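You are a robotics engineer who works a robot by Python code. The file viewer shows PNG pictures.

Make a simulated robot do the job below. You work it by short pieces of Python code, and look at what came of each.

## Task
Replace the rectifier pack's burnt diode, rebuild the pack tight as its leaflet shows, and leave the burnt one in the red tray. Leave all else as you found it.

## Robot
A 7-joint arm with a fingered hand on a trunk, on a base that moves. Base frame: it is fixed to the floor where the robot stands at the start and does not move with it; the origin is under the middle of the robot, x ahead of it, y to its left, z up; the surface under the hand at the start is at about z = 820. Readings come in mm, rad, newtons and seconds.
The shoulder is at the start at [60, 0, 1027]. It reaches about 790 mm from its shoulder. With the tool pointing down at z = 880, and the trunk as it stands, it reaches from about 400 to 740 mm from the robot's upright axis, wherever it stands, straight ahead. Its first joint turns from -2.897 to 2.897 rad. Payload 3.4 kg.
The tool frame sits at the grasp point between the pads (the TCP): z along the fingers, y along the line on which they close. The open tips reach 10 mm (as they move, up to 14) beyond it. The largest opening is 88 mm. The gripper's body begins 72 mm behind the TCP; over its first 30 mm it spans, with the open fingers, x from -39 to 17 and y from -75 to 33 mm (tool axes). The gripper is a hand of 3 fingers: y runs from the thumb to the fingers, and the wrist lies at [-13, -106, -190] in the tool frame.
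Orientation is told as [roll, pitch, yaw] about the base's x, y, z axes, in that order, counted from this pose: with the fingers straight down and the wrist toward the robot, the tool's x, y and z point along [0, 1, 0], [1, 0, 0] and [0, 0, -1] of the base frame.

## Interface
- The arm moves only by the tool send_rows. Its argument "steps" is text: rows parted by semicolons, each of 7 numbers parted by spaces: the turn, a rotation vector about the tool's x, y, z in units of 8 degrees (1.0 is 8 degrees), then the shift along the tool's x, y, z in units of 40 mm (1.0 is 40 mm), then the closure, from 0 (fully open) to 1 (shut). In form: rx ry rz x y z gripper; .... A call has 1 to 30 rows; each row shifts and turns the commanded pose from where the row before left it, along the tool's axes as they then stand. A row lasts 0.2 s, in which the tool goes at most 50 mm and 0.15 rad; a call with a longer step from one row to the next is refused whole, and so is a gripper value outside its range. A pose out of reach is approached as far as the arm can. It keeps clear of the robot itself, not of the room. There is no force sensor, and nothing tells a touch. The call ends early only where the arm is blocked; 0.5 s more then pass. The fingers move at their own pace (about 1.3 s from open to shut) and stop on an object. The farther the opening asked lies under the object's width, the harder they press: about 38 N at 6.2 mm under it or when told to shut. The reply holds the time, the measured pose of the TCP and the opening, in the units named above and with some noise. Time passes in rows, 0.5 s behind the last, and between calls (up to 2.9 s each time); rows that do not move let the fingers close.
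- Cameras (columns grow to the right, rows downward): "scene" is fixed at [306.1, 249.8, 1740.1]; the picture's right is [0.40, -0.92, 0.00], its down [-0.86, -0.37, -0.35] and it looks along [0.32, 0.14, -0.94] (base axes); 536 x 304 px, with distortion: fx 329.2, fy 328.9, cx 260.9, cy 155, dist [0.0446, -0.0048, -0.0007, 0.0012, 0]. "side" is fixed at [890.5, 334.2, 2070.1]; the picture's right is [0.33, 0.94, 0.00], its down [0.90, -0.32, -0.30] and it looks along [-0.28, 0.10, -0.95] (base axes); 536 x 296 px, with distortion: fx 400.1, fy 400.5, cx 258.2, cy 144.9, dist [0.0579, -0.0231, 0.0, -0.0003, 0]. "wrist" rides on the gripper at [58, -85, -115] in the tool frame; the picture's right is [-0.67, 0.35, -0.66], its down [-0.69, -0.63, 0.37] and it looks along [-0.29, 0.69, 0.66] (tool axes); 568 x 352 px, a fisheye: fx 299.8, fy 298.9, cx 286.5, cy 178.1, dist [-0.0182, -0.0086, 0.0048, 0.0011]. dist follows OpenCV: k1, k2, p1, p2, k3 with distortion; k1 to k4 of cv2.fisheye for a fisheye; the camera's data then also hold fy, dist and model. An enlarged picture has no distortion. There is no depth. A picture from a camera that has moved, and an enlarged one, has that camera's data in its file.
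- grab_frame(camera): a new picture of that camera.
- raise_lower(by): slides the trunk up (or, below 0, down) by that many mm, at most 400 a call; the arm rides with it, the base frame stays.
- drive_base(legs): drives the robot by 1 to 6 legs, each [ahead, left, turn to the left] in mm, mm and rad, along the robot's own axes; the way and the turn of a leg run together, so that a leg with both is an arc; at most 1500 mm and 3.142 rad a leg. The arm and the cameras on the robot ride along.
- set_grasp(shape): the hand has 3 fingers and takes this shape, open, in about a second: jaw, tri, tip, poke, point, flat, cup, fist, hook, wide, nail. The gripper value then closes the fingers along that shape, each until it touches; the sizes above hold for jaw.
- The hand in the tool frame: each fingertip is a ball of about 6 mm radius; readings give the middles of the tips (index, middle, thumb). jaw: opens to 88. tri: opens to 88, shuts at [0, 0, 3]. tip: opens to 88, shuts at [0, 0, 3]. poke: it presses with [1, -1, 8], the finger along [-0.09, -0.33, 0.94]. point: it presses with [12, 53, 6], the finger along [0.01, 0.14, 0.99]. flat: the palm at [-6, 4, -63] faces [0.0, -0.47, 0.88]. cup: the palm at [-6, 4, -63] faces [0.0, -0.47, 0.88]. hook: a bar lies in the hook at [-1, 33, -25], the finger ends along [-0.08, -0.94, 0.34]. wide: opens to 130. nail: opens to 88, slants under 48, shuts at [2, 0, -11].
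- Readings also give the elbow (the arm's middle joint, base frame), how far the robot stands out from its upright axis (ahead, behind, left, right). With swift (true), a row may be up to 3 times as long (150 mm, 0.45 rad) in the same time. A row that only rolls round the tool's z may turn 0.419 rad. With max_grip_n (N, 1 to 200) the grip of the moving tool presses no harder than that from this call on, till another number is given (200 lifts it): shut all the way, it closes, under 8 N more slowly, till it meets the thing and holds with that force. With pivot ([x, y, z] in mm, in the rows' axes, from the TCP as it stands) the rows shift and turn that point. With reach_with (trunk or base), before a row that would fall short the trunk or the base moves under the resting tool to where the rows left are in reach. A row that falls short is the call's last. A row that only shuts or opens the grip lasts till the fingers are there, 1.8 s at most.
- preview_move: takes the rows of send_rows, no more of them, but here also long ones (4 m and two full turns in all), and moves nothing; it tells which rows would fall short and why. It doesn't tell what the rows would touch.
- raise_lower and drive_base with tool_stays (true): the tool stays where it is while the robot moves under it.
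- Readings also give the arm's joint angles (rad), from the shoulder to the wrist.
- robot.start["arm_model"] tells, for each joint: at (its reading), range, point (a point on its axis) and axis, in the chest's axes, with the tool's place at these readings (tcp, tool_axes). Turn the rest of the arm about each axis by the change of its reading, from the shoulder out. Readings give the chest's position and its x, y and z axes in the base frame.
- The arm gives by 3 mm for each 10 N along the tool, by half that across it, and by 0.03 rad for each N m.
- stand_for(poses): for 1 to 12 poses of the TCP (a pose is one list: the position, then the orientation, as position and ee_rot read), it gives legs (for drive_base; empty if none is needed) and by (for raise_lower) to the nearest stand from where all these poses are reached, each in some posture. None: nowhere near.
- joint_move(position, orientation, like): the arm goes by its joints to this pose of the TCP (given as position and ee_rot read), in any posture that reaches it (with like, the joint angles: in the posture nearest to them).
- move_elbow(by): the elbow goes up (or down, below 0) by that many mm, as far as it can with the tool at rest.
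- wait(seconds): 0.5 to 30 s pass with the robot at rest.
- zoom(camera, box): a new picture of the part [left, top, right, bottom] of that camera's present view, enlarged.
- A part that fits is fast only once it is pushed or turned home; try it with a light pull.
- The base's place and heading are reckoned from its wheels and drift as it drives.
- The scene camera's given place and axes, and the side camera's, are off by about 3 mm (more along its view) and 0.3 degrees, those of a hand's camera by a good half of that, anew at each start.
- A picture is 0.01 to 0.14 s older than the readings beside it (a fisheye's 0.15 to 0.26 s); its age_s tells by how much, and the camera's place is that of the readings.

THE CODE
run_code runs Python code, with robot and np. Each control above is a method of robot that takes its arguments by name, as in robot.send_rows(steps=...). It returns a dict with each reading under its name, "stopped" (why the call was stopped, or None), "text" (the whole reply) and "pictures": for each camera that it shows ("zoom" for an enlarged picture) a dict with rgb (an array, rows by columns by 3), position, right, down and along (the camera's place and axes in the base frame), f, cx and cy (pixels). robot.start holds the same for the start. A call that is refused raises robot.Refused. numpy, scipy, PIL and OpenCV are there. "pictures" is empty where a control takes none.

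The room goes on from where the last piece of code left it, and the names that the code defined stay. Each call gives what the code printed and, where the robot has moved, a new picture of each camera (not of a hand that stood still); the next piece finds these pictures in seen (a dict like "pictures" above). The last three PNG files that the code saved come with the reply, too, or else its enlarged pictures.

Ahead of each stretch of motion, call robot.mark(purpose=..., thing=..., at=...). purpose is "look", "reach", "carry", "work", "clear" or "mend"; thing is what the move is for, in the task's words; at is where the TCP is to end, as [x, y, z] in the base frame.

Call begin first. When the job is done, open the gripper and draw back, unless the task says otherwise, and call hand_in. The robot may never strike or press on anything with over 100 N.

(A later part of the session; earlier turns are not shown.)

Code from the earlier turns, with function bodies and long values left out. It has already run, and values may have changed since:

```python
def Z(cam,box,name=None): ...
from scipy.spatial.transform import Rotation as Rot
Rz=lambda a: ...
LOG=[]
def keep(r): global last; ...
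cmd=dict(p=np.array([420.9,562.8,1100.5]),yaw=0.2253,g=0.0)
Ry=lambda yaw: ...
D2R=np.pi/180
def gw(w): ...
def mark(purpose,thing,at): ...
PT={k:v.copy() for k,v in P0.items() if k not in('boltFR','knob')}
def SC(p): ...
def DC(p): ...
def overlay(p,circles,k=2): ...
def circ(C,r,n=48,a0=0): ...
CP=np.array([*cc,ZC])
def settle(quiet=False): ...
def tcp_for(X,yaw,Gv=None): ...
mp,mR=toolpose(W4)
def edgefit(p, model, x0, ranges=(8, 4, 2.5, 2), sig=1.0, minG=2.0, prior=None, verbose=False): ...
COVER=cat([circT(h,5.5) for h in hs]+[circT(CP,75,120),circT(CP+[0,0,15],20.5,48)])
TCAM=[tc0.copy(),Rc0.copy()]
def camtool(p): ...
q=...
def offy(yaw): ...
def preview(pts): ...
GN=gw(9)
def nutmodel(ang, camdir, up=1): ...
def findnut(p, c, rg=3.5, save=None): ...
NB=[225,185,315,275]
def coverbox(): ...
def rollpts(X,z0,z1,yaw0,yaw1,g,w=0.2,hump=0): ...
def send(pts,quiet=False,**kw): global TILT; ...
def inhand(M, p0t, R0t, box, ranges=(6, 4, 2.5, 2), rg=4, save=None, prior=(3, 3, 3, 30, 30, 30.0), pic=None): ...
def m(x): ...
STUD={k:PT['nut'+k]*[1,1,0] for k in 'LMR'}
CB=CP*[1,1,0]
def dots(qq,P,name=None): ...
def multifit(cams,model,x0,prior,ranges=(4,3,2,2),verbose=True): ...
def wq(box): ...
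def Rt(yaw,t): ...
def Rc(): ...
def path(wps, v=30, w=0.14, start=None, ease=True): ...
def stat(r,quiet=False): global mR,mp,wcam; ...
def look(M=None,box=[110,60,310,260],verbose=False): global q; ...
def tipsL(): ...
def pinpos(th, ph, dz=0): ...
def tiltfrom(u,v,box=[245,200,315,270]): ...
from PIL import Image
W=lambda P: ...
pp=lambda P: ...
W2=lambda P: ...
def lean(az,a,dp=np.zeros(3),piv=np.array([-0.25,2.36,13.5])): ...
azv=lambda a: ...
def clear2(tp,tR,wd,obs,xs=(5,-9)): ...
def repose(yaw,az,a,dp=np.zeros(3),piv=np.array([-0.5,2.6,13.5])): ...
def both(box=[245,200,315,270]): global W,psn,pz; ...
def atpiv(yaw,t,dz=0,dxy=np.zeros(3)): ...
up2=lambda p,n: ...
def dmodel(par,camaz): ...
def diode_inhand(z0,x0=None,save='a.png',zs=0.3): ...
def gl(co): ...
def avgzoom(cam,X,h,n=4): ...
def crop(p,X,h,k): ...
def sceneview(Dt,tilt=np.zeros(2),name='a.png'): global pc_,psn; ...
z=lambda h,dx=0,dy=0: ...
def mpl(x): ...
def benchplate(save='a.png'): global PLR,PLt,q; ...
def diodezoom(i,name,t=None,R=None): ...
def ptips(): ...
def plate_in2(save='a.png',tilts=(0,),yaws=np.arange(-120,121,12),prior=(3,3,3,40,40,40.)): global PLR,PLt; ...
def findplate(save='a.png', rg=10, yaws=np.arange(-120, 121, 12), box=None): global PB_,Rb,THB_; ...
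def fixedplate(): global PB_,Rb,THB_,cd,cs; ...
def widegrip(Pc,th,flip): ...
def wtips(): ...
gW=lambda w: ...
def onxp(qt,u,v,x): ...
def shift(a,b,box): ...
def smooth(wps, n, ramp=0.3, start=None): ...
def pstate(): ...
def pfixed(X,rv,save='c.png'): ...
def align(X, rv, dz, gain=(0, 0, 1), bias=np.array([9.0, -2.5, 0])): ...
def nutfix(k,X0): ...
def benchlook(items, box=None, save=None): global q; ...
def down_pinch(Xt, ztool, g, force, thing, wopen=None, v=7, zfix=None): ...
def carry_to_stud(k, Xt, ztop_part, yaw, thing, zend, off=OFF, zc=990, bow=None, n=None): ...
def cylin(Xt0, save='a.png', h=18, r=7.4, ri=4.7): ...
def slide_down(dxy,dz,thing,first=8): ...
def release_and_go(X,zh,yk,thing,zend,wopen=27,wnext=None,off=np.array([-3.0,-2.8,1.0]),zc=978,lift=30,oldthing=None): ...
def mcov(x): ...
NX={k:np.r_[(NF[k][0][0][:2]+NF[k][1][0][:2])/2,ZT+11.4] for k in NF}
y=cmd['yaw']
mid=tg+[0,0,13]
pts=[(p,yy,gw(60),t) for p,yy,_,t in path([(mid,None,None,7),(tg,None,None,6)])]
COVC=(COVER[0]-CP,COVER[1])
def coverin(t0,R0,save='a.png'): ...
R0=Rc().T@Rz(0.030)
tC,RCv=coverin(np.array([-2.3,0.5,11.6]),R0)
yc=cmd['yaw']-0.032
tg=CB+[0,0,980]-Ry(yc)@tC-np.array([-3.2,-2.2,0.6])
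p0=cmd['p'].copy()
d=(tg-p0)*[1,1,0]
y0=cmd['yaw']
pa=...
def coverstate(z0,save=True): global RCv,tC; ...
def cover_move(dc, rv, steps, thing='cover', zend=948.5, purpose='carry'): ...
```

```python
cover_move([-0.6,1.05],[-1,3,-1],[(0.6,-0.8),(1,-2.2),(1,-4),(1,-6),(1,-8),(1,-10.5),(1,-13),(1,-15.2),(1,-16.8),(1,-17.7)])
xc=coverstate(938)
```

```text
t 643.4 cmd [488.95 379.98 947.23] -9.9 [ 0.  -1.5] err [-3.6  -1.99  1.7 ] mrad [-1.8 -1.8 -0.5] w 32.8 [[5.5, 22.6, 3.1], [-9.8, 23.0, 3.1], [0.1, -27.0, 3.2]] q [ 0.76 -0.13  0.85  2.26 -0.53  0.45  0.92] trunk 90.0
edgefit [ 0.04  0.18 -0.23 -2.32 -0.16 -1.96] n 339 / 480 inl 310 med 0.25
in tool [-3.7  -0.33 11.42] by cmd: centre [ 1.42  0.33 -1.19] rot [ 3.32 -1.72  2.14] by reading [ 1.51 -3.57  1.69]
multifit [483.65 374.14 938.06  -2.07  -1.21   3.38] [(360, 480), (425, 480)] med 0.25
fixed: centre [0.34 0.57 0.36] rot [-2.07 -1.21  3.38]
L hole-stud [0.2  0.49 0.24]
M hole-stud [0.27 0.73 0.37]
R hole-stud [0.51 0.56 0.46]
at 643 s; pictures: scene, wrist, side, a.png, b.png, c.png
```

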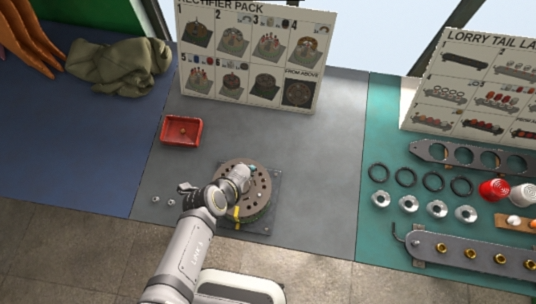

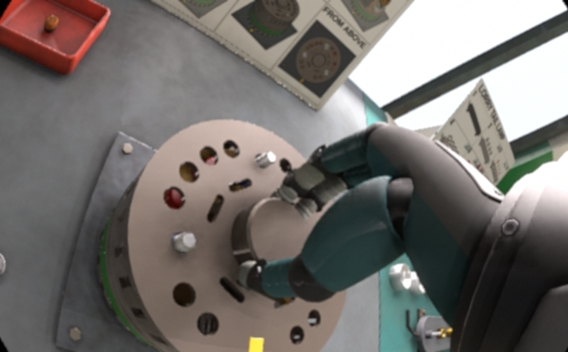

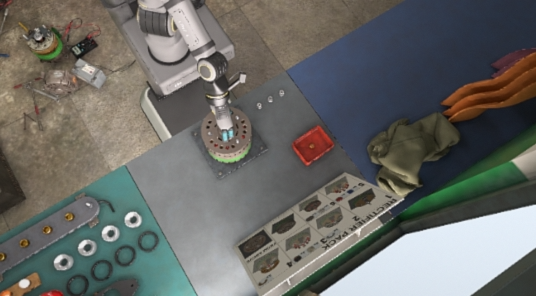

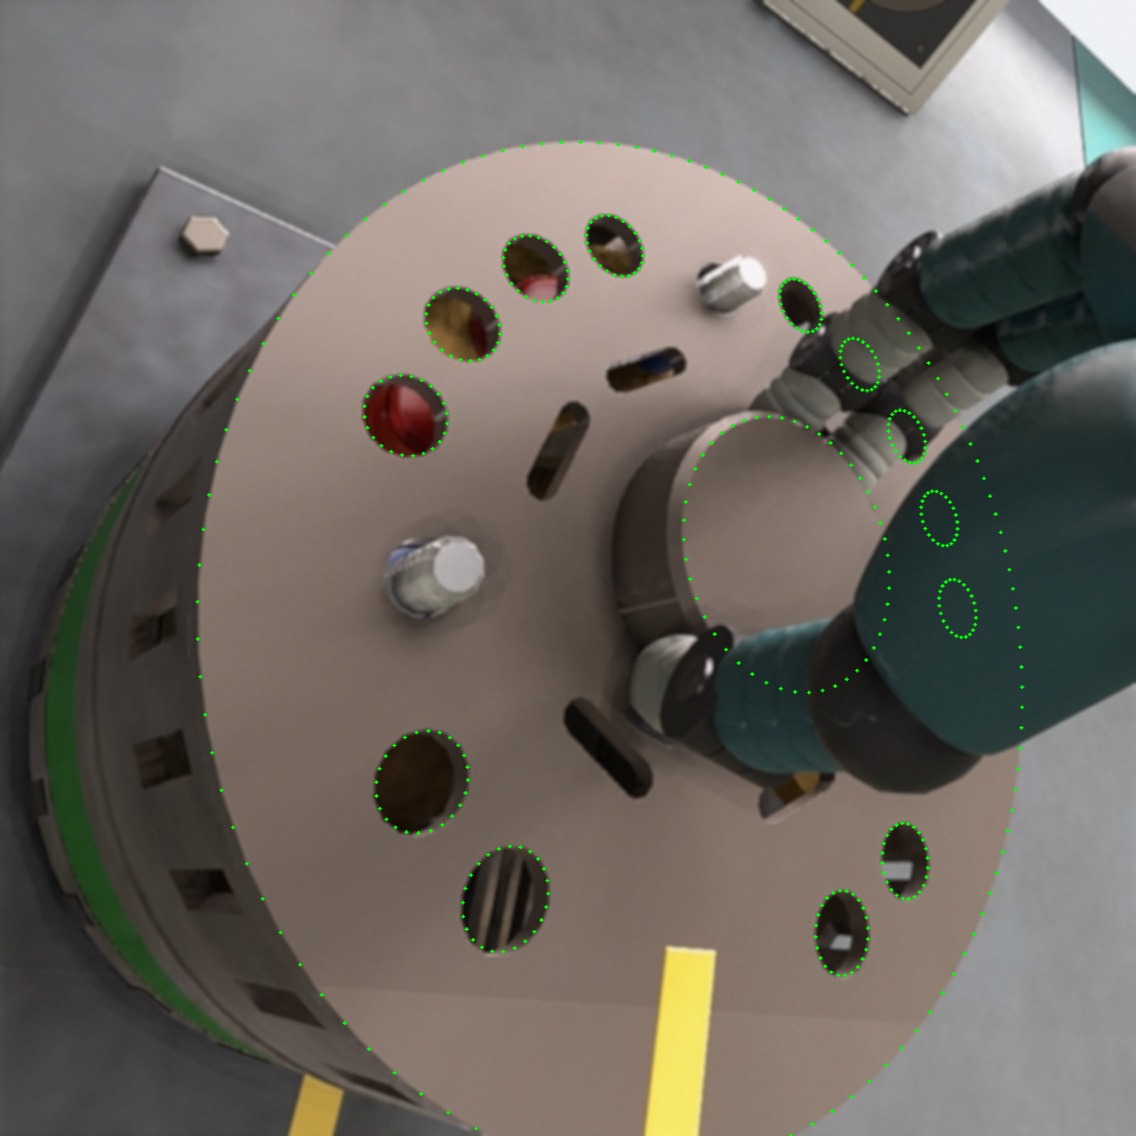

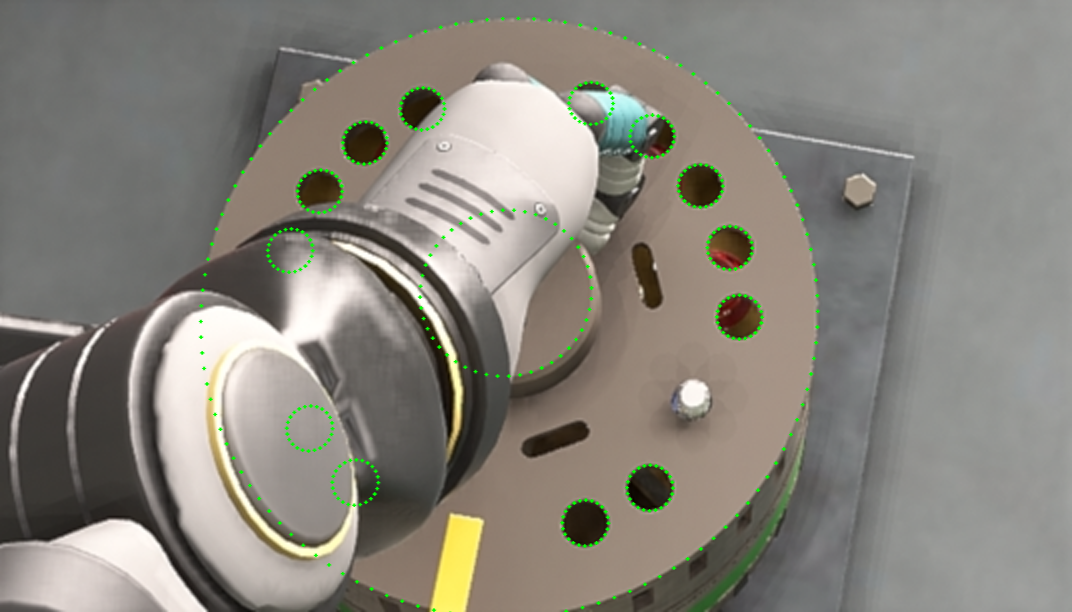

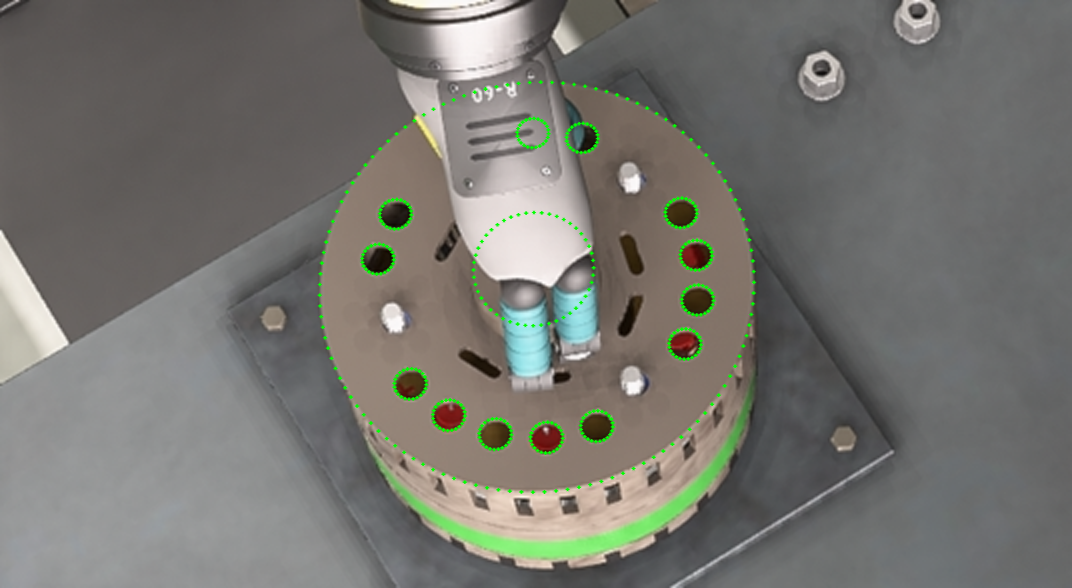

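```python
p0=cmd['p'].copy();y0=cmd['yaw'];t0=cmd['t'].copy()
mark('clear','cover',p0);send([(p0,y0,gw(56),t0)],quiet=True)
yk=28*D2R;tg=tcp_for(NX['nutL']*[1,1,0]+[0,0,858],yk)-np.array([-3.0,-2.0,1.0]);d=(tg-p0)*[1,1,0];z2=np.zeros(2)
pa=smooth([(p0+[0,0,22],y0,None,t0),(p0+[0,0,33]+0.15*d,y0+4*D2R,None,z2),(p0+[0,0,30]+0.55*d,8*D2R,None,z2),(p0*[1,1,0]+0.93*d+[0,0,935],20*D2R,None,z2),(tg+[0,0,25],yk,None,z2),(tg,yk,None,z2)],14)
print(preview(pa))
for x in pa: print(round(np.linalg.norm((x[0]-CB)[:2]),1),round(x[0][2],1),round(x[1]/D2R),end=' | ')
# thumb tip (34 mm behind) and finger tips (34 ahead) against the cover
for x in pa:
    for yy in (-40,44):
        tp=x[0]+Ry(x[1])@[0,yy,10];r_=np.linalg.norm((tp-CB)[:2])
        if r_<90 and tp[2]<957 and np.linalg.norm((x[0]-p0)[:2])>2: print('LOW',r_,tp[2])
```

```text
every row is in reach
8.5 950.1 -10 | 8.5 961.3 -10 | 13.1 976.4 -9 | 35.0 980.2 -4 | 59.9 979.3 1 | 85.1 977.6 7 | 109.4 971.0 12 | 130.6 957.1 15 | 147.2 938.1 19 | 155.5 914.1 24 | 159.4 890.2 28 | 159.8 871.0 28 | 159.8 859.9 28 | 159.8 857.0 28 |
at 645 s; pictures: scene, wrist, side
```

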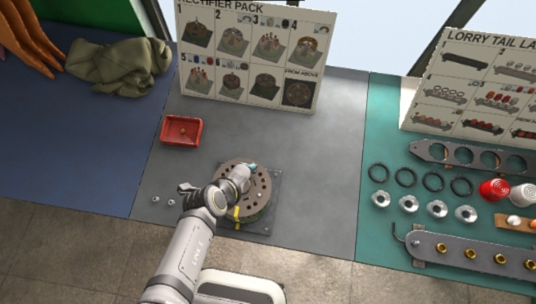

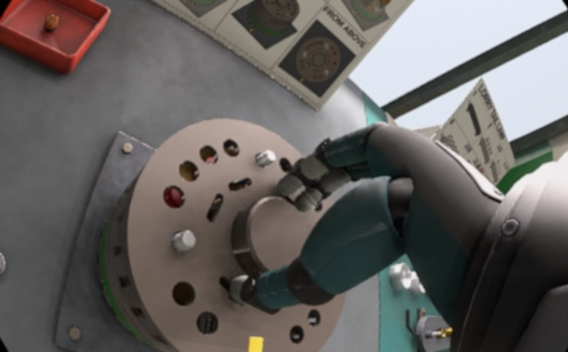

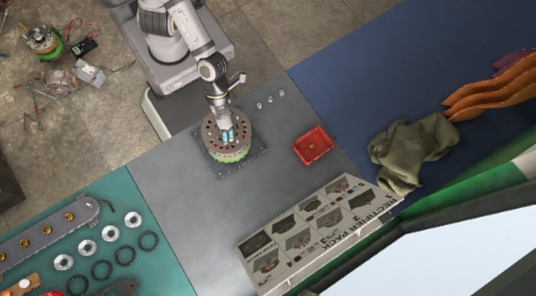

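```python
mark('reach',"pack's left nut",tg*[1,1,0]+[0,0,830]);send(pa,quiet=True)
r=keep(robot.set_grasp(shape='tip'));cmd['g']=0.;stat(r)
pw=Z('wrist',[190,195,290,295])
for dz in (0,1,2):
    print(dz,findnut(pw,[0,0,cmd['p'][2]+dz-831.7],rg=5,save='a.png'))
def coverfix(save=False):
    cs=SC(avgzoom('scene',CP,30));cd=DC(avgzoom('side',CP,34))
    def m(x):
        R=Rot.from_rotvec(x[3:]/1000).as_matrix();mm=(COVC[0]@R.T+x[:3],COVC[1]@R.T);return [mm,mm]
    x=multifit([cs,cd],m,np.r_[CP,0,0,0],np.array([2,2,2,8,8,20.]),ranges=(4,3,2,2))
    print('cover: centre',x[:3]-CP,'rot',x[3:])
    if save: Image.fromarray(np.vstack([dots(cs,m(x)[0][0]),dots(cd,m(x)[0][0])])).save(save)
    return x
xc=coverfix('b.png')
```

```text
t 649.1 cmd [401.68 510.89 857.  ] 28.0 [0. 0.] err [-3.3  -1.48  1.82] mrad [-2.5 -1.4  2.3] w 78.9 [[0.0, 47.5, 3.0], [-6.5, -3.0, -38.2], [0.2, -48.5, 1.6]] q [ 1.52 -0.16  1.94  2.48 -0.6  -0.04  0.81] trunk 90.0
0 (array([ 0.51,  0.98, 25.3 ]), np.float64(-29.996335950263813), np.float64(3.52188134017617))
1 (array([ 0.14,  1.61, 26.3 ]), np.float64(29.841079027233057), np.float64(3.6801305270448523))
2 (array([-0.28,  2.24, 27.3 ]), np.float64(28.483710531423625), np.float64(3.7726239635551497))
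multifit [483.61 374.09 938.08  -1.69  -1.2    3.8 ] [(462, 480), (452, 480)] med 0.25
cover: centre [0.3  0.52 0.38] rot [-1.69 -1.2   3.8 ]
at 653 s; pictures: scene, wrist, side, a.png, b.png
```

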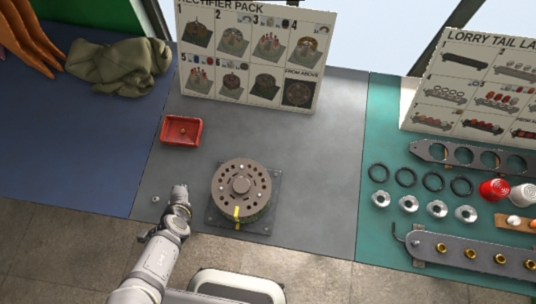

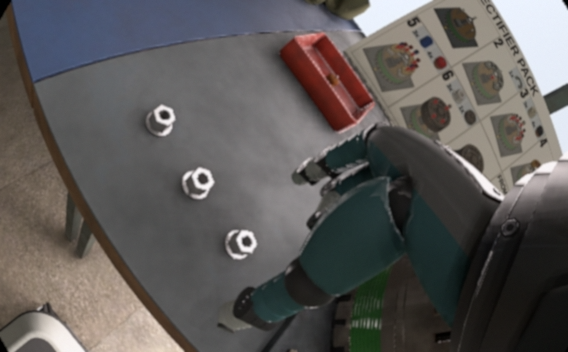

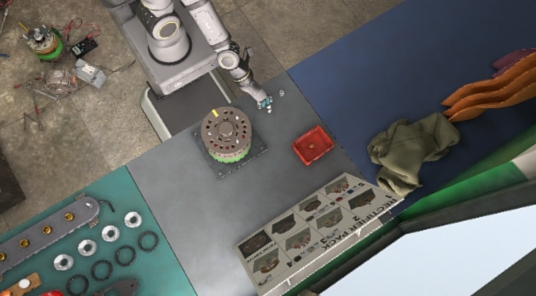

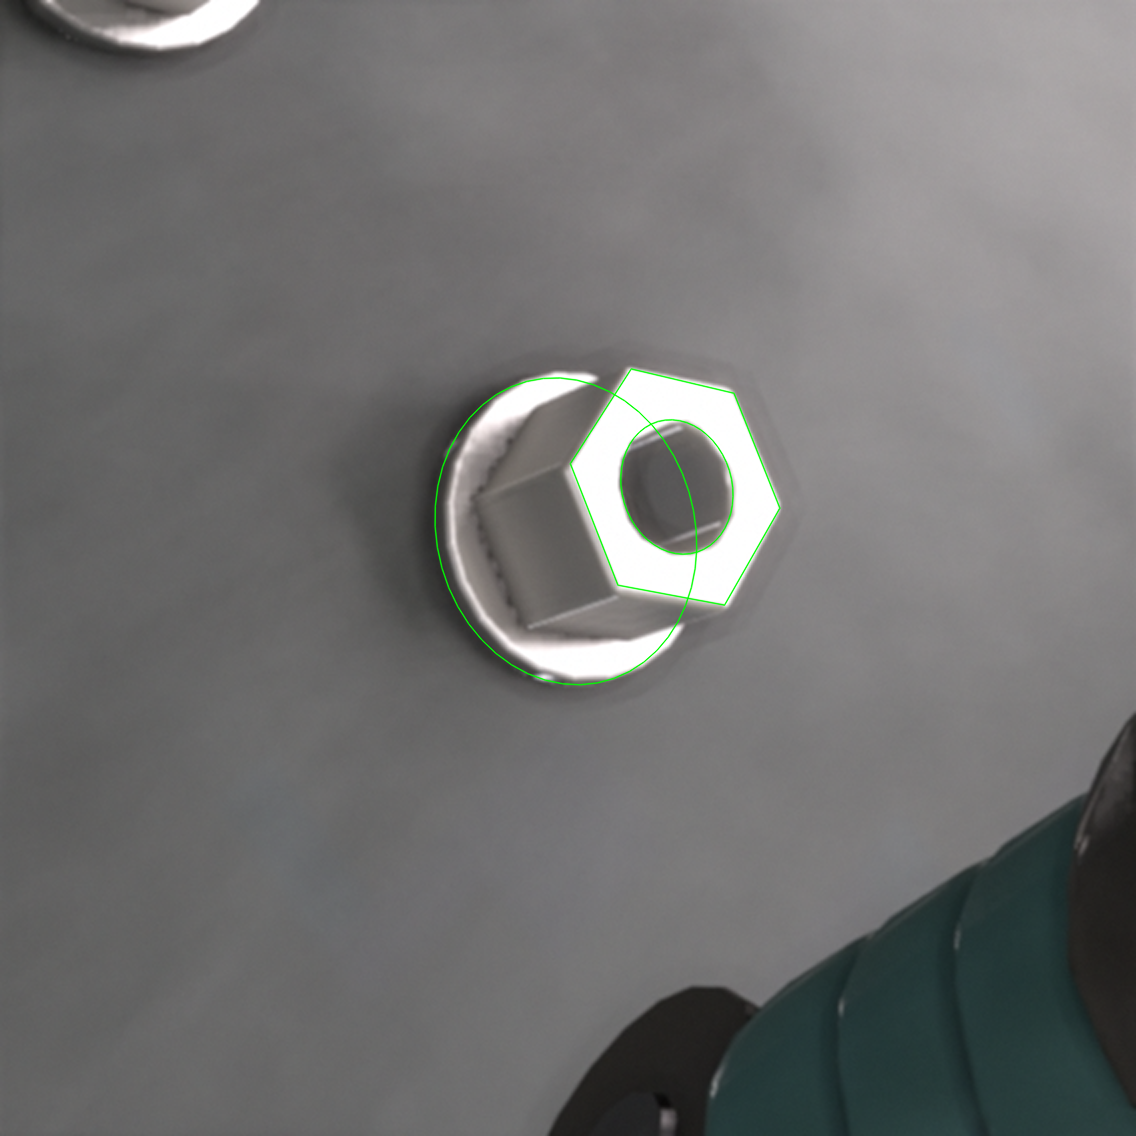

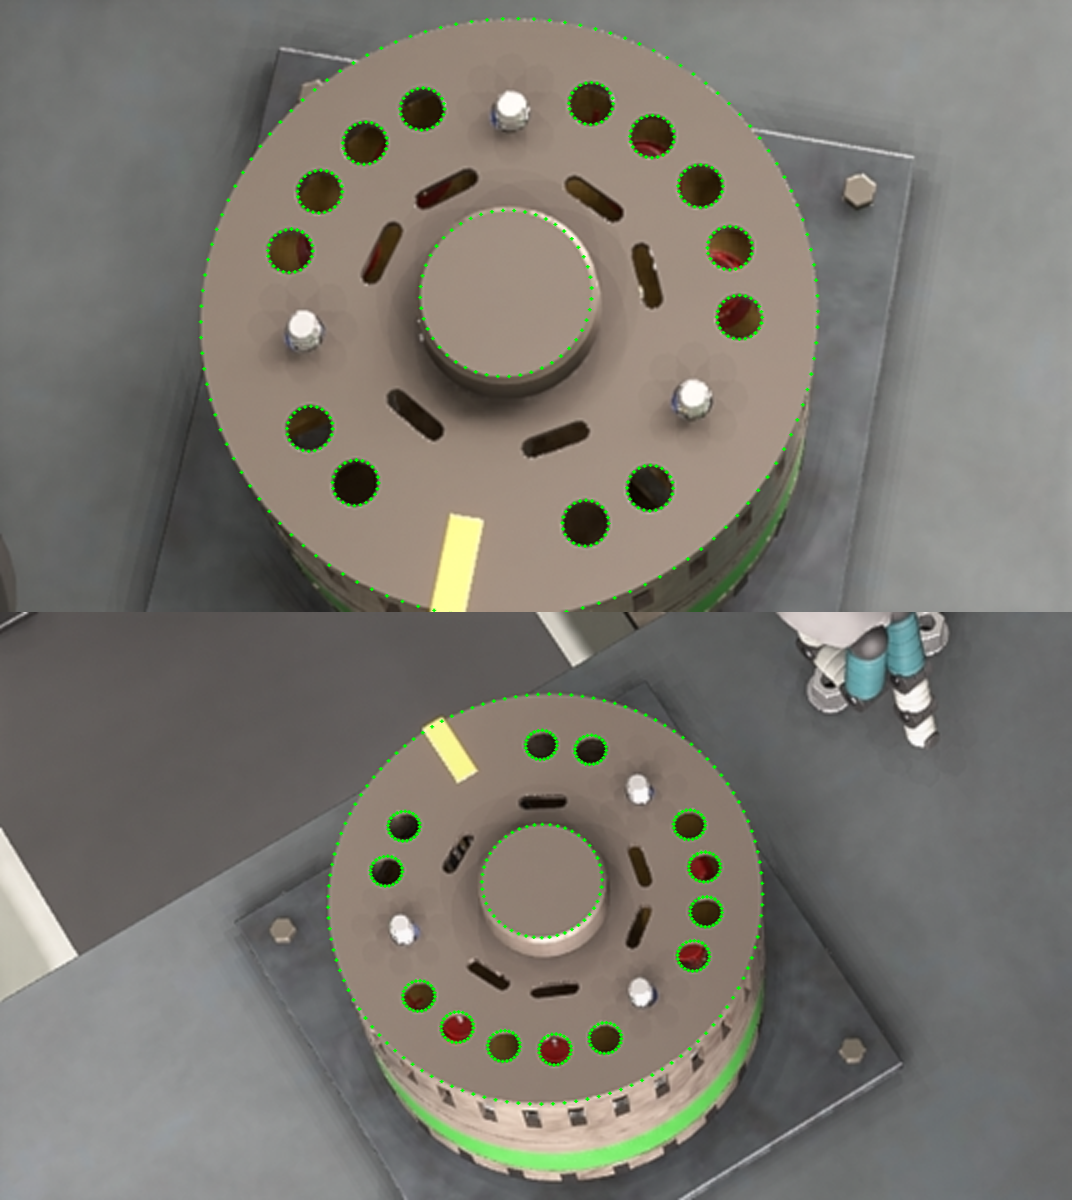

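```python
down_pinch([-0.07,1.9,26.8],-1.0,GN,6,"pack's left nut",wopen=24,v=6.5)
pw=Z('wrist',NB)
for zt in (-0.4,-1.0): print(findnut(pw,[0.3,0.6,zt],save='a.png'))
def nut_carry(name,Xt,y0,ztop=963.5,off=None,zc=992):
    off=offy(y0)+[-1.0,-0.8,1.6] if off is None else off
    tg=PT[name]*[1,1,0]+[0,0,ztop]-Ry(y0)@np.array(Xt)-off
    p0=cmd['p'].copy();ya=cmd['yaw'];d=(tg-p0)*[1,1,0];f=lambda s:ya+(y0-ya)*s
    wps=[(p0+[0,0,8],None,None,6),(p0+[0,0,34],f(0.04),None,18),(p0*[1,1,0]+0.08*d+[0,0,930],f(0.25),None),(p0*[1,1,0]+0.3*d+[0,0,zc-8],f(0.47),None),(p0*[1,1,0]+0.7*d+[0,0,zc],f(0.75),None),(tg*[1,1,0]+[0,0,zc-14],f(0.97),None,28),(tg+[0,0,5],y0,None,9),(tg,None,None,5)]
    return path(wps,v=38,w=0.145),tg
for y0 in (168,160):
    pa,tg=nut_carry('nutL',[0.3,0.6,-1],y0*D2R);k=int(np.ceil(len(pa)/18));a=pa[k-1::k]+[pa[-1]]
    print(y0,len(pa),preview(a+rollpts(PT['nutL'],953,952,y0*D2R,(y0-300)*D2R,GN,w=0.6)))
```

```text
t 656.9 cmd [402.96 511.04 829.2 ] 28.0 [0. 0.] err [-3.6  -2.3   0.64] mrad [-2.5 -1.4  0.5] w 14.7 [[0.9, 9.7, 2.8], [-6.9, -3.4, -47.1], [-1.1, -12.1, 2.0]] q [ 1.74 -0.31  2.15  2.48 -0.6  -0.18  0.89] trunk 90.0
(array([-0.66,  0.97, -0.4 ]), np.float64(-28.785005138421695), np.float64(2.5435679305889694))
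(array([-0.29,  0.65, -1.  ]), np.float64(-25.902883374594893), np.float64(2.5701767783040554))
168 22 would fall short: row 19, 20, 21, 22 (row 19: joint 2, 7 at its end (1 is at the shoulder); short by 2.0 mm and 0.489 rad; another posture of the arm reaches the last pose; with reach_with the robot looks for a place from which the rows are in reach)
160 21 would fall short: row 18, 19, 20, 21 (row 18: joint 2, 7 at its end (1 is at the shoulder); short by 3.0 mm and 0.628 rad; another posture of the arm reaches the last pose; with reach_with the robot looks for a place from which the rows are in reach)
at 657 s; pictures: scene, wrist, side, a.png
```

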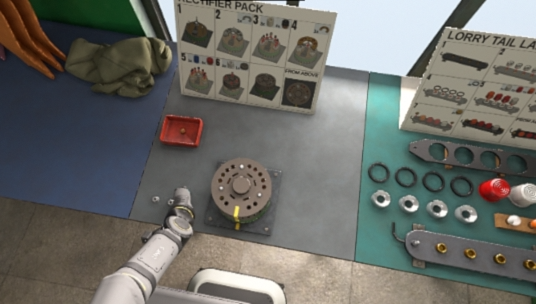

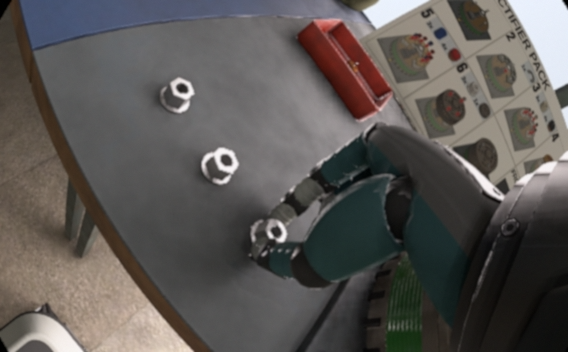

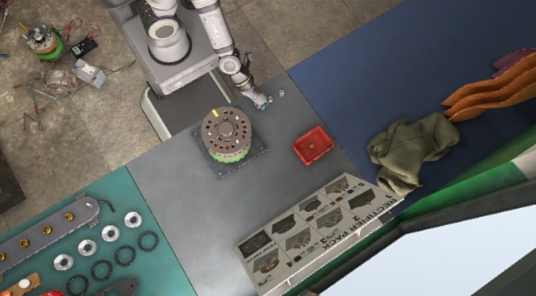

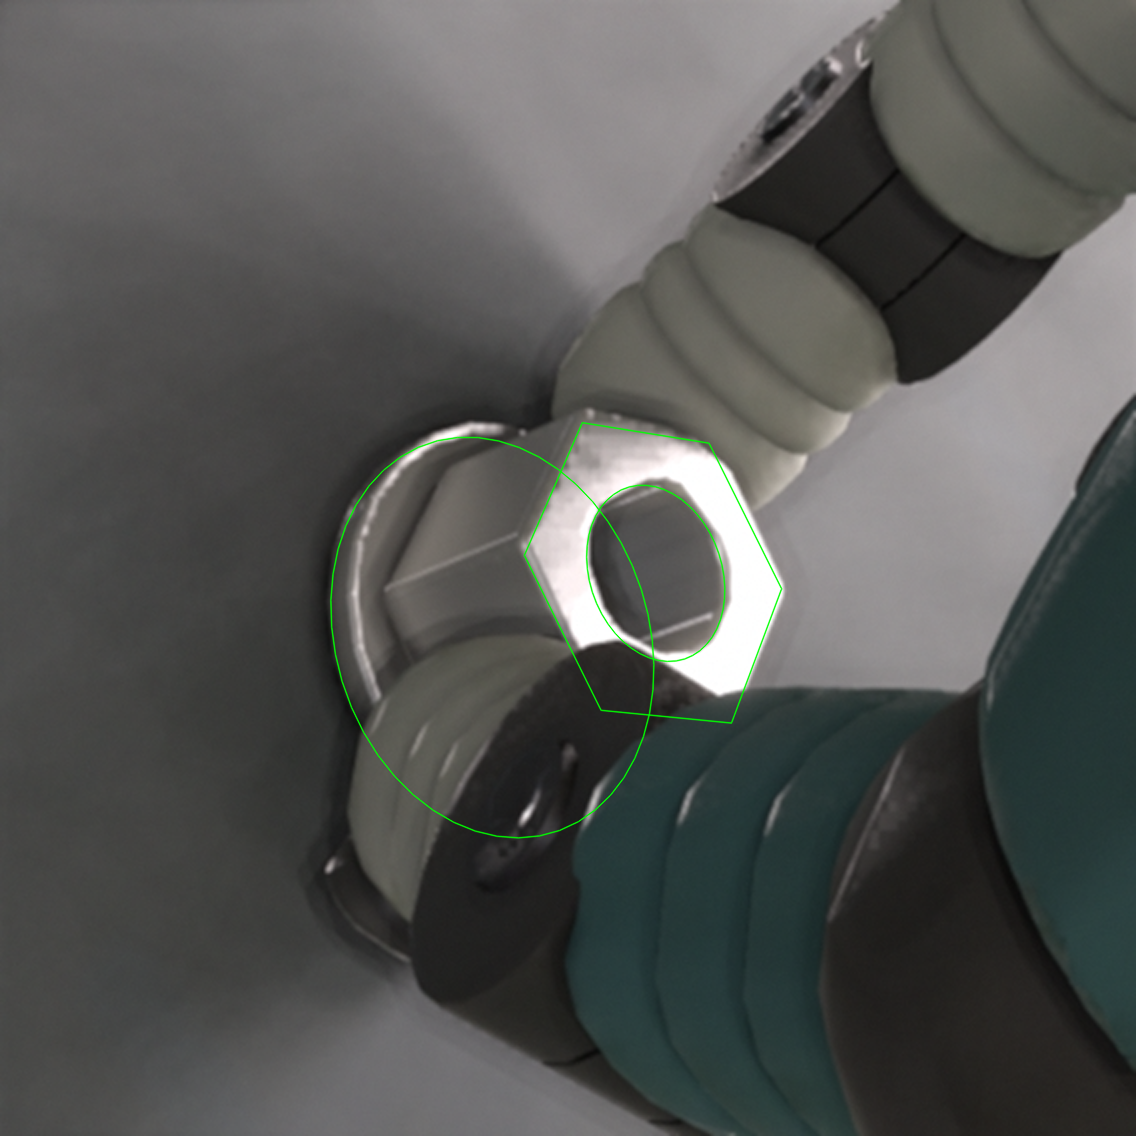

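```python
seen_=set()
for l in LOG:
    if 'cmd' in l and l['t']<260:
        key=(round(l['cmd']['yaw']/D2R),round(l['cmd']['p'][0]/20),round(l['t']/3))
        if key in seen_: continue
        seen_.add(key);print(round(l['t'],1),round(l['cmd']['yaw']/D2R),np.round(l['cmd']['p']),np.round(l['joint angles'],2),l.get('elbow'),l['trunk travel left (down, up)'])
print(last['joint angles'],last['elbow'],last['trunk travel left (down, up)'])
am=robot.start['arm_model'];print(am)
```

```text
4.7 -25 [ 446.  450. 1030.] [-0.4  -0.15  0.05  2.05 -0.67  1.03  1.41] [105.2, 291.3, 1289.0] [-500.0, 90.0]
7.8 -106 [458. 416. 980.] [-0.35  0.39 -0.02  1.56 -0.41  1.69  2.47] [221.1, 361.8, 1256.3] [-500.0, 90.0]
10.7 -106 [458. 418. 947.] [-0.35  0.43 -0.02  1.62 -0.4   1.6   2.5 ] [229.7, 366.8, 1248.3] [-500.0, 90.0]
13.6 -106 [458. 418. 947.] [-0.35  0.43 -0.02  1.61 -0.4   1.6   2.5 ] [227.4, 369.0, 1249.1] [-500.0, 90.0]
16.5 -106 [458. 418. 975.] [-0.35  0.4  -0.02  1.57 -0.4   1.68  2.47] [223.1, 362.9, 1254.8] [-500.0, 90.0]
19.7 -106 [458. 418. 975.] [-0.35  0.4  -0.02  1.57 -0.4   1.68  2.47] [221.6, 362.0, 1253.4] [-500.0, 90.0]
21.3 -117 [457. 417. 946.] [-0.34  0.48 -0.05  1.54 -0.32  1.67  2.62] [238.3, 371.9, 1243.9] [-500.0, 90.0]
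22.7 -117 [457. 417. 946.] [-0.34  0.48 -0.05  1.54 -0.32  1.67  2.61] [235.9, 374.8, 1243.2] [-500.0, 90.0]
25.9 -117 [457. 417. 945.] [-0.34  0.48 -0.05  1.54 -0.32  1.67  2.62] [240.0, 373.9, 1243.4] [-500.0, 90.0]
28.7 -117 [457. 417. 945.] [-0.34  0.48 -0.05  1.54 -0.32  1.67  2.62] [240.0, 373.9, 1243.4] [-500.0, 90.0]
31.4 -72 [458. 417. 947.] [-0.38  0.23  0.02  1.89 -0.64  1.31  2.15] [184.3, 347.1, 1273.7] [-500.0, 90.0]
32.0 -72 [458. 417. 947.] [-0.38  0.23  0.02  1.89 -0.64  1.31  2.15] [184.3, 347.1, 1273.7] [-500.0, 90.0]
36.5 138 [458. 417. 948.] [-2.22 -0.84 -1.9   1.57 -0.18  1.49 -1.86] [286.0, 190.0, 1190.7] [-500.0, 90.0]
39.3 138 [458. 417. 948.] [-2.22 -0.84 -1.9   1.57 -0.18  1.49 -1.86] [285.4, 189.9, 1189.1] [-500.0, 90.0]
41.5 60 [458. 417. 954.] [-1.41 -0.3  -1.44  2.17  0.34  0.62 -1.15] [150.6, 221.8, 1274.7] [-500.0, 90.0]
43.5 -20 [458. 417. 954.] [-0.19 -0.1   0.12  2.26 -0.78  0.71  1.43] [118.6, 300.6, 1287.9] [-500.0, 90.0]
44.0 -20 [458. 417. 954.] [-0.19 -0.1   0.12  2.26 -0.78  0.7   1.43] [118.6, 300.6, 1287.9] [-500.0, 90.0]
45.5 -102 [458. 417. 948.] [-0.18  0.41  0.21  1.65 -0.5   1.6   2.52] [232.4, 350.2, 1254.4] [-500.0, 90.0]
47.6 -102 [458. 416. 948.] [-0.18  0.41  0.21  1.66 -0.5   1.6   2.51] [232.4, 350.2, 1254.4] [-500.0, 90.0]
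52.8 168 [457. 418. 950.] [-0.32  0.6  -0.42  1.4   0.44  1.81 -2.85] [265.7, 370.9, 1226.6] [-500.0, 90.0]
58.1 -132 [458. 416. 949.] [ 0.03  0.56  0.38  1.45 -0.35  1.8   2.93] [268.7, 337.9, 1228.6] [-500.0, 90.0]
58.6 -132 [458. 416. 949.] [ 0.03  0.56  0.38  1.45 -0.35  1.8   2.92] [268.7, 337.9, 1228.6] [-500.0, 90.0]
65.7 168 [457. 418. 952.] [-0.32  0.59 -0.42  1.4   0.44  1.82 -2.85] [266.1, 371.5, 1226.2] [-500.0, 90.0]
71.0 -132 [457. 417. 950.] [ 0.04  0.56  0.4   1.45 -0.36  1.81  2.94] [269.5, 336.2, 1229.9] [-500.0, 90.0]
78.3 168 [457. 418. 954.] [-0.31  0.59 -0.41  1.4   0.43  1.82 -2.84] [262.9, 367.6, 1225.3] [-500.0, 90.0]
83.6 -132 [457. 417. 951.] [ 0.02  0.55  0.37  1.45 -0.35  1.8   2.93] [267.2, 340.3, 1230.7] [-500.0, 90.0]
90.5 168 [457. 418. 955.] [-0.34  0.59 -0.45  1.4   0.44  1.83 -2.85] [261.0, 374.7, 1226.6] [-500.0, 90.0]
95.8 -132 [457. 417. 951.] [ 0.03  0.55  0.38  1.46 -0.35  1.81  2.93] [266.8, 336.1, 1234.1] [-500.0, 90.0]
102.6 168 [457. 418. 955.] [-0.3   0.58 -0.4   1.4   0.42  1.82 -2.84] [266.0, 365.4, 1229.4] [-500.0, 90.0]
109.5 30 [400. 508. 841.] [ 1.43 -0.45  1.8   2.49  2.    0.32 -1.66] [95.6, 417.4, 1256.7] [-500.0, 90.0]
110.0 30 [400. 508. 841.] [ 1.43 -0.45  1.8   2.49  2.    0.32 -1.66] [96.1, 417.4, 1256.5] [-500.0, 90.0]
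112.5 30 [400. 508. 826.] [ 1.48 -0.56  1.86  2.49  2.09  0.4  -1.69] [95.5, 443.7, 1242.6] [-500.0, 90.0]
120.4 -136 [528. 394. 946.] [ 2.48 -1.08  1.98  1.03  0.47  1.96  2.27] [286.0, 455.4, 1138.4] [-500.0, 90.0]
127.7 155 [528. 396. 948.] [ 2.86 -0.92  2.4   1.01  0.78  2.01 -2.8 ] [316.1, 380.2, 1168.2] [-500.0, 90.0]
133.1 -138 [529. 396. 946.] [ 2.46 -1.18  1.81  1.02  0.61  2.01  2.23] [285.4, 466.6, 1119.5] [-500.0, 90.0]
133.6 -138 [529. 396. 946.] [ 2.46 -1.18  1.81  1.02  0.61  2.01  2.22] [285.4, 466.6, 1119.5] [-500.0, 90.0]
140.5 153 [529. 396. 948.] [ 2.86 -0.92  2.38  1.    0.82  2.01 -2.78] [318.1, 381.1, 1160.8] [-500.0, 90.0]
145.3 -138 [529. 396. 947.] [ 2.47 -1.14  1.87  1.01  0.56  2.01  2.25] [284.4, 462.5, 1129.1] [-500.0, 90.0]
145.8 -138 [529. 396. 947.] [ 2.47 -1.14  1.87  1.01  0.56  2.01  2.25] [287.7, 460.1, 1124.8] [-500.0, 90.0]
152.4 153 [529. 396. 949.] [ 2.86 -0.92  2.38  1.01  0.82  2.01 -2.77] [317.6, 380.4, 1168.1] [-500.0, 90.0]
157.3 -138 [529. 395. 947.] [ 2.46 -1.15  1.86  1.02  0.56  2.    2.25] [285.6, 462.1, 1126.4] [-500.0, 90.0]
157.8 -138 [529. 395. 947.] [ 2.47 -1.15  1.86  1.02  0.57  2.    2.25] [285.6, 462.1, 1126.4] [-500.0, 90.0]
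164.0 153 [529. 396. 949.] [ 2.85 -0.93  2.34  1.    0.84  2.03 -2.78] [317.2, 383.1, 1162.6] [-500.0, 90.0]
168.9 -138 [529. 395. 948.] [ 2.47 -1.14  1.87  1.01  0.56  2.01  2.25] [287.8, 460.3, 1128.1] [-500.0, 90.0]
176.0 153 [529. 396. 953.] [ 2.85 -0.92  2.35  1.01  0.83  2.02 -2.78] [314.0, 380.1, 1165.0] [-500.0, 90.0]
182.7 30 [392. 554. 829.] [ 1.38 -0.64  1.9   2.4   2.01  0.34 -1.44] [76.0, 456.9, 1231.4] [-500.0, 90.0]
184.8 30 [392. 554. 829.] [ 1.38 -0.64  1.9   2.4   2.01  0.34 -1.44] [71.5, 457.1, 1231.0] [-500.0, 90.0]
191.3 -136 [480. 325. 969.] [ 2.25 -1.13  1.59  1.49  0.52  1.84  1.92] [243.9, 490.2, 1138.4] [-500.0, 90.0]
193.7 -136 [481. 326. 948.] [ 2.25 -1.12  1.65  1.52  0.53  1.79  1.96] [245.1, 491.6, 1135.8] [-500.0, 90.0]
200.0 164 [481. 326. 948.] [ 0.42  0.61  0.32  1.38  0.07  1.78 -2.74] [282.8, 271.3, 1223.4] [-500.0, 90.0]
206.0 -136 [482. 326. 950.] [ 2.26 -1.08  1.69  1.51  0.48  1.78  1.98] [245.4, 484.7, 1150.3] [-500.0, 90.0]
212.4 164 [482. 327. 951.] [ 0.39  0.6   0.28  1.36  0.08  1.8  -2.74] [286.2, 273.6, 1219.4] [-500.0, 90.0]
217.6 -136 [482. 326. 951.] [ 2.27 -1.04  1.73  1.5   0.45  1.77  2.02] [243.2, 479.0, 1155.8] [-500.0, 90.0]
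224.5 164 [482. 327. 952.] [ 0.32  0.59  0.17  1.37  0.13  1.79 -2.78] [277.3, 279.2, 1226.3] [-500.0, 90.0]
229.7 -136 [482. 326. 952.] [ 2.28 -0.98  1.78  1.5   0.4   1.75  2.06] [243.1, 472.6, 1167.5] [-500.0, 90.0]
236.6 164 [482. 327. 953.] [ 0.28  0.59  0.12  1.35  0.15  1.81 -2.8 ] [284.5, 288.3, 1223.2] [-500.0, 90.0]
241.8 -136 [482. 326. 953.] [ 2.28 -0.99  1.78  1.5   0.4   1.76  2.06] [239.9, 474.5, 1163.9] [-500.0, 90.0]
249.0 166 [482. 327. 958.] [ 0.28  0.58  0.12  1.35  0.13  1.83 -2.83] [280.5, 285.7, 1225.5] [-500.0, 90.0]
254.5 30 [383. 599. 830.] [-0.24  0.33  0.46  2.29 -1.78  0.35  2.02] [201.9, 358.3, 1265.3] [-500.0, 90.0]
256.5 30 [383. 599. 830.] [-0.24  0.33  0.46  2.29 -1.78  0.35  2.02] [204.4, 359.2, 1265.4] [-500.0, 90.0]
[1.735, -0.307, 2.152, 2.477, -0.604, -0.176, 0.888] [132.3, 392.4, 1267.7] [-500.0, 90.0]
{'at': [-0.56182, -0.12252, 0.0459, 1.79856, -0.42726, 0.95731, 0.7662], 'range': [[-2.86234, 2.86234], [-1.46608, 2.05949], [-2.56563, 2.56563], [0.03491, 2.56563], [-2.86234, 2.86234], [-2.00713, 2.00713], [-3.00197, 3.00197]], 'point': [[60.5, -0.7, -153.2], [60.6, -0.8, 0.3], [52.5, -5.9, 77.9], [61.7, 1.5, 262.9], [145.8, 60.0, 286.5], [318.3, 179.8, 264.3], [360.4, 179.8, 208.4]], 'axis': [[-0.0006, 0.0008, -1.0], [-0.5327, 0.8463, 0.001], [-0.1029, -0.0659, 0.9925], [-0.5706, 0.8212, -0.0046], [0.8169, 0.567, -0.1052], [-0.554, 0.7209, -0.4163], [0.6013, 0.0007, -0.799]], 'slides': [False, False, False, False, False, False, False], 'tcp': [424.1, 192.6, 74.4], 'tool_axes': [[0.0, 1.0, 0.0008], [1.0, 0.0, -0.0007], [-0.0007, 0.0008, -1.0]]}
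at 657 s; pictures: none, as the robot has not moved
```

```python
def nut_carry(name,Xt,y0,ztop=963.5,off=None,zc=985,fs=(0,0.03,0.12,0.4,0.97),bow=(0,0,0)):
    off=offy(y0)+[-1.0,-0.8,1.6] if off is None else off
    tg=PT[name]*[1,1,0]+[0,0,ztop]-Ry(y0)@np.array(Xt)-off
    p0=cmd['p'].copy();ya=cmd['yaw'];d=(tg-p0)*[1,1,0];f=lambda s:ya+(y0-ya)*s;b=np.array(bow,float)
    wps=[(p0+[0,0,8],None,None,6),(p0+[0,0,34],f(fs[0]),None,18),(p0*[1,1,0]+0.08*d+0.5*b+[0,0,930],f(fs[1]),None),(p0*[1,1,0]+0.3*d+b+[0,0,zc-8],f(fs[2]),None),(p0*[1,1,0]+0.7*d+0.6*b+[0,0,zc],f(fs[3]),None),(tg*[1,1,0]+[0,0,zc-11],f(fs[4]),None,28),(tg+[0,0,4],y0,None,9),(tg,None,None,5)]
    return path(wps,v=38,w=0.145),tg
def prev3(pa,name,y0,y1):
    k=int(np.ceil(len(pa)/20));a=pa[k-1::k]+[pa[-1]]
    return len(a),preview(a+rollpts(PT[name],953,952,y0*D2R,y1*D2R,GN,w=0.75))
for fs in [(0,0.1,0.25,0.6,0.97),(0,0.03,0.12,0.4,0.97),(0,0,0.05,0.25,0.97),(0,0,0,0.1,0.97),(0,-0.05,-0.05,0.1,0.97)]:
    for bow in [(0,0,0),(25,15,0)]:
        pa,tg=nut_carry('nutL',[-0.3,0.7,-1],168*D2R,fs=fs,bow=bow);print(fs,bow,len(pa),str(prev3(pa,'nutL',168,-132))[:150])
```

```text
(0, 0.1, 0.25, 0.6, 0.97) (0, 0, 0) 22 (12, 'every row is in reach')
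(0, 0.1, 0.25, 0.6, 0.97) (25, 15, 0) 23 (12, 'every row is in reach')
(0, 0.03, 0.12, 0.4, 0.97) (0, 0, 0) 24 (13, 'every row is in reach')
(0, 0.03, 0.12, 0.4, 0.97) (25, 15, 0) 24 (13, 'every row is in reach')
(0, 0, 0.05, 0.25, 0.97) (0, 0, 0) 25 (13, 'every row is in reach')
(0, 0, 0.05, 0.25, 0.97) (25, 15, 0) 25 (13, 'every row is in reach')
(0, 0, 0, 0.1, 0.97) (0, 0, 0) 26 (14, 'every row is in reach')
(0, 0, 0, 0.1, 0.97) (25, 15, 0) 26 (14, 'every row is in reach')
(0, -0.05, -0.05, 0.1, 0.97) (0, 0, 0) 26 (14, 'every row is in reach')
(0, -0.05, -0.05, 0.1, 0.97) (25, 15, 0) 26 (14, 'every row is in reach')
at 657 s; pictures: scene, wrist, side
```

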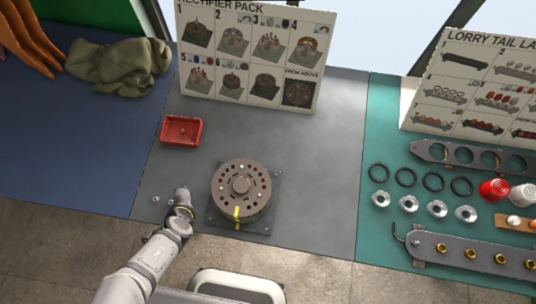

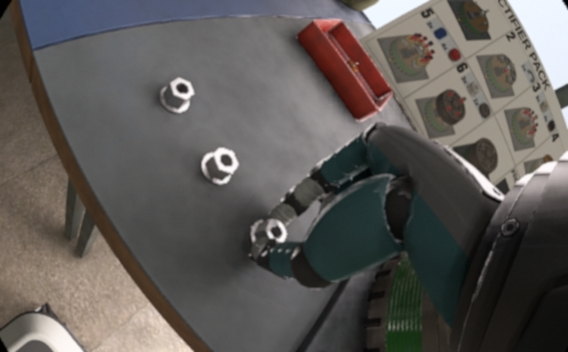

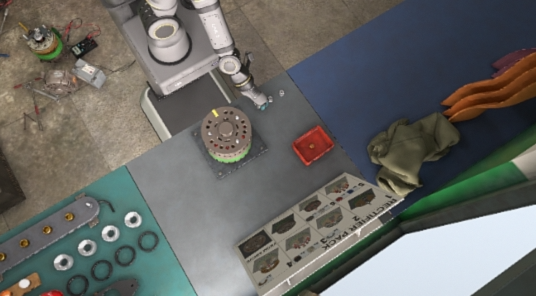

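```python
pa,tg=nut_carry('nutL',[-0.3,0.7,-1],168*D2R)
mark('carry',"pack's left nut",tg*[1,1,0]+[0,0,953]);send(pa,quiet=True);settle()
print(preview(rollpts(PT['nutL'],953,952,168*D2R,-132*D2R,GN,w=0.4)))
RCOV=Rz(xc[5]/1000);COVN=(COVC[0]@RCOV.T+np.r_[xc[:2],937.85],COVC[1]@RCOV.T)
def nutin(c0,save='a.png',zs=0.25):
    # full pose of the held nut in the tool frame
    p=Z('wrist',NB);c,rel,s=findnut(p,c0);qq=camtool(p);camdir=np.arctan2(TCAM[0][1]-c[1],TCAM[0][0]-c[0])
    a0=-rel*D2R
    def m(x):
        P,T=nutmodel(a0+x[5]/1000,camdir,-1);R=Rot.from_rotvec([x[3]/1000,x[4]/1000,0]).as_matrix();return P@R.T+c+x[:3],T@R.T
    x,n=edgefit(qq,m,np.zeros(6),ranges=(5,3,2),prior=np.array([1,1,zs,25,25,50.]))
    R=Rot.from_rotvec([x[3]/1000,x[4]/1000,0]).as_matrix();T=c+x[:3];rel=rel-x[5]/1000/D2R
    print('nut top',T,'tilt',x[3:5],'corner off pinch line %.1f'%(rel%60-30),n,round(s,2))
    if save:dots(qq,m(x)[0],save)
    return T,R,rel%60-30
look(M=COVN,box=coverbox());dots(q,COVN[0],'b.png')
T,Rn,rel=nutin([-0.3,0.7,-1])
print('top - stud',q['tp']+q['tR']@T-STUD['L'],'bottom',q['tp']+q['tR']@(T+Rn@[0,0,11.4])-STUD['L'])
Image.fromarray(overlay(wq([205,180,315,290]),[circ(STUD['L']+[0,0,947.2],2.6),circ(STUD['L']+[0,0,945],3.8),circ(STUD['L']+[0,0,937.8],3.8)])).save('c.png')
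```

```text
t 663.6 cmd [462.38 419.52 961.41] 168.0 [0. 0.] err [-2.28 -4.22 -0.44] mrad [-0.5 -3.5 -0.6] w 13.4 [[1.5, 10.3, 2.2], [-6.9, -2.6, -49.0], [0.8, -12.1, 2.3]] q [-0.14  0.56 -0.17  1.37  0.34  1.81 -2.76] trunk 90.0
every row is in reach
true-cmd [-1.8  -3.67  0.11] mrad [-1.3 -5.7 -0.2] n 356
nut top [ 0.23  0.42 -1.07] tilt [  8.68 -24.34] corner off pinch line -0.7 52 1.89
top - stud [  1.65  -1.04 962.59] bottom [  1.87  -0.81 951.19]
at 664 s; pictures: scene, wrist, side, b.png, a.png, c.png
```

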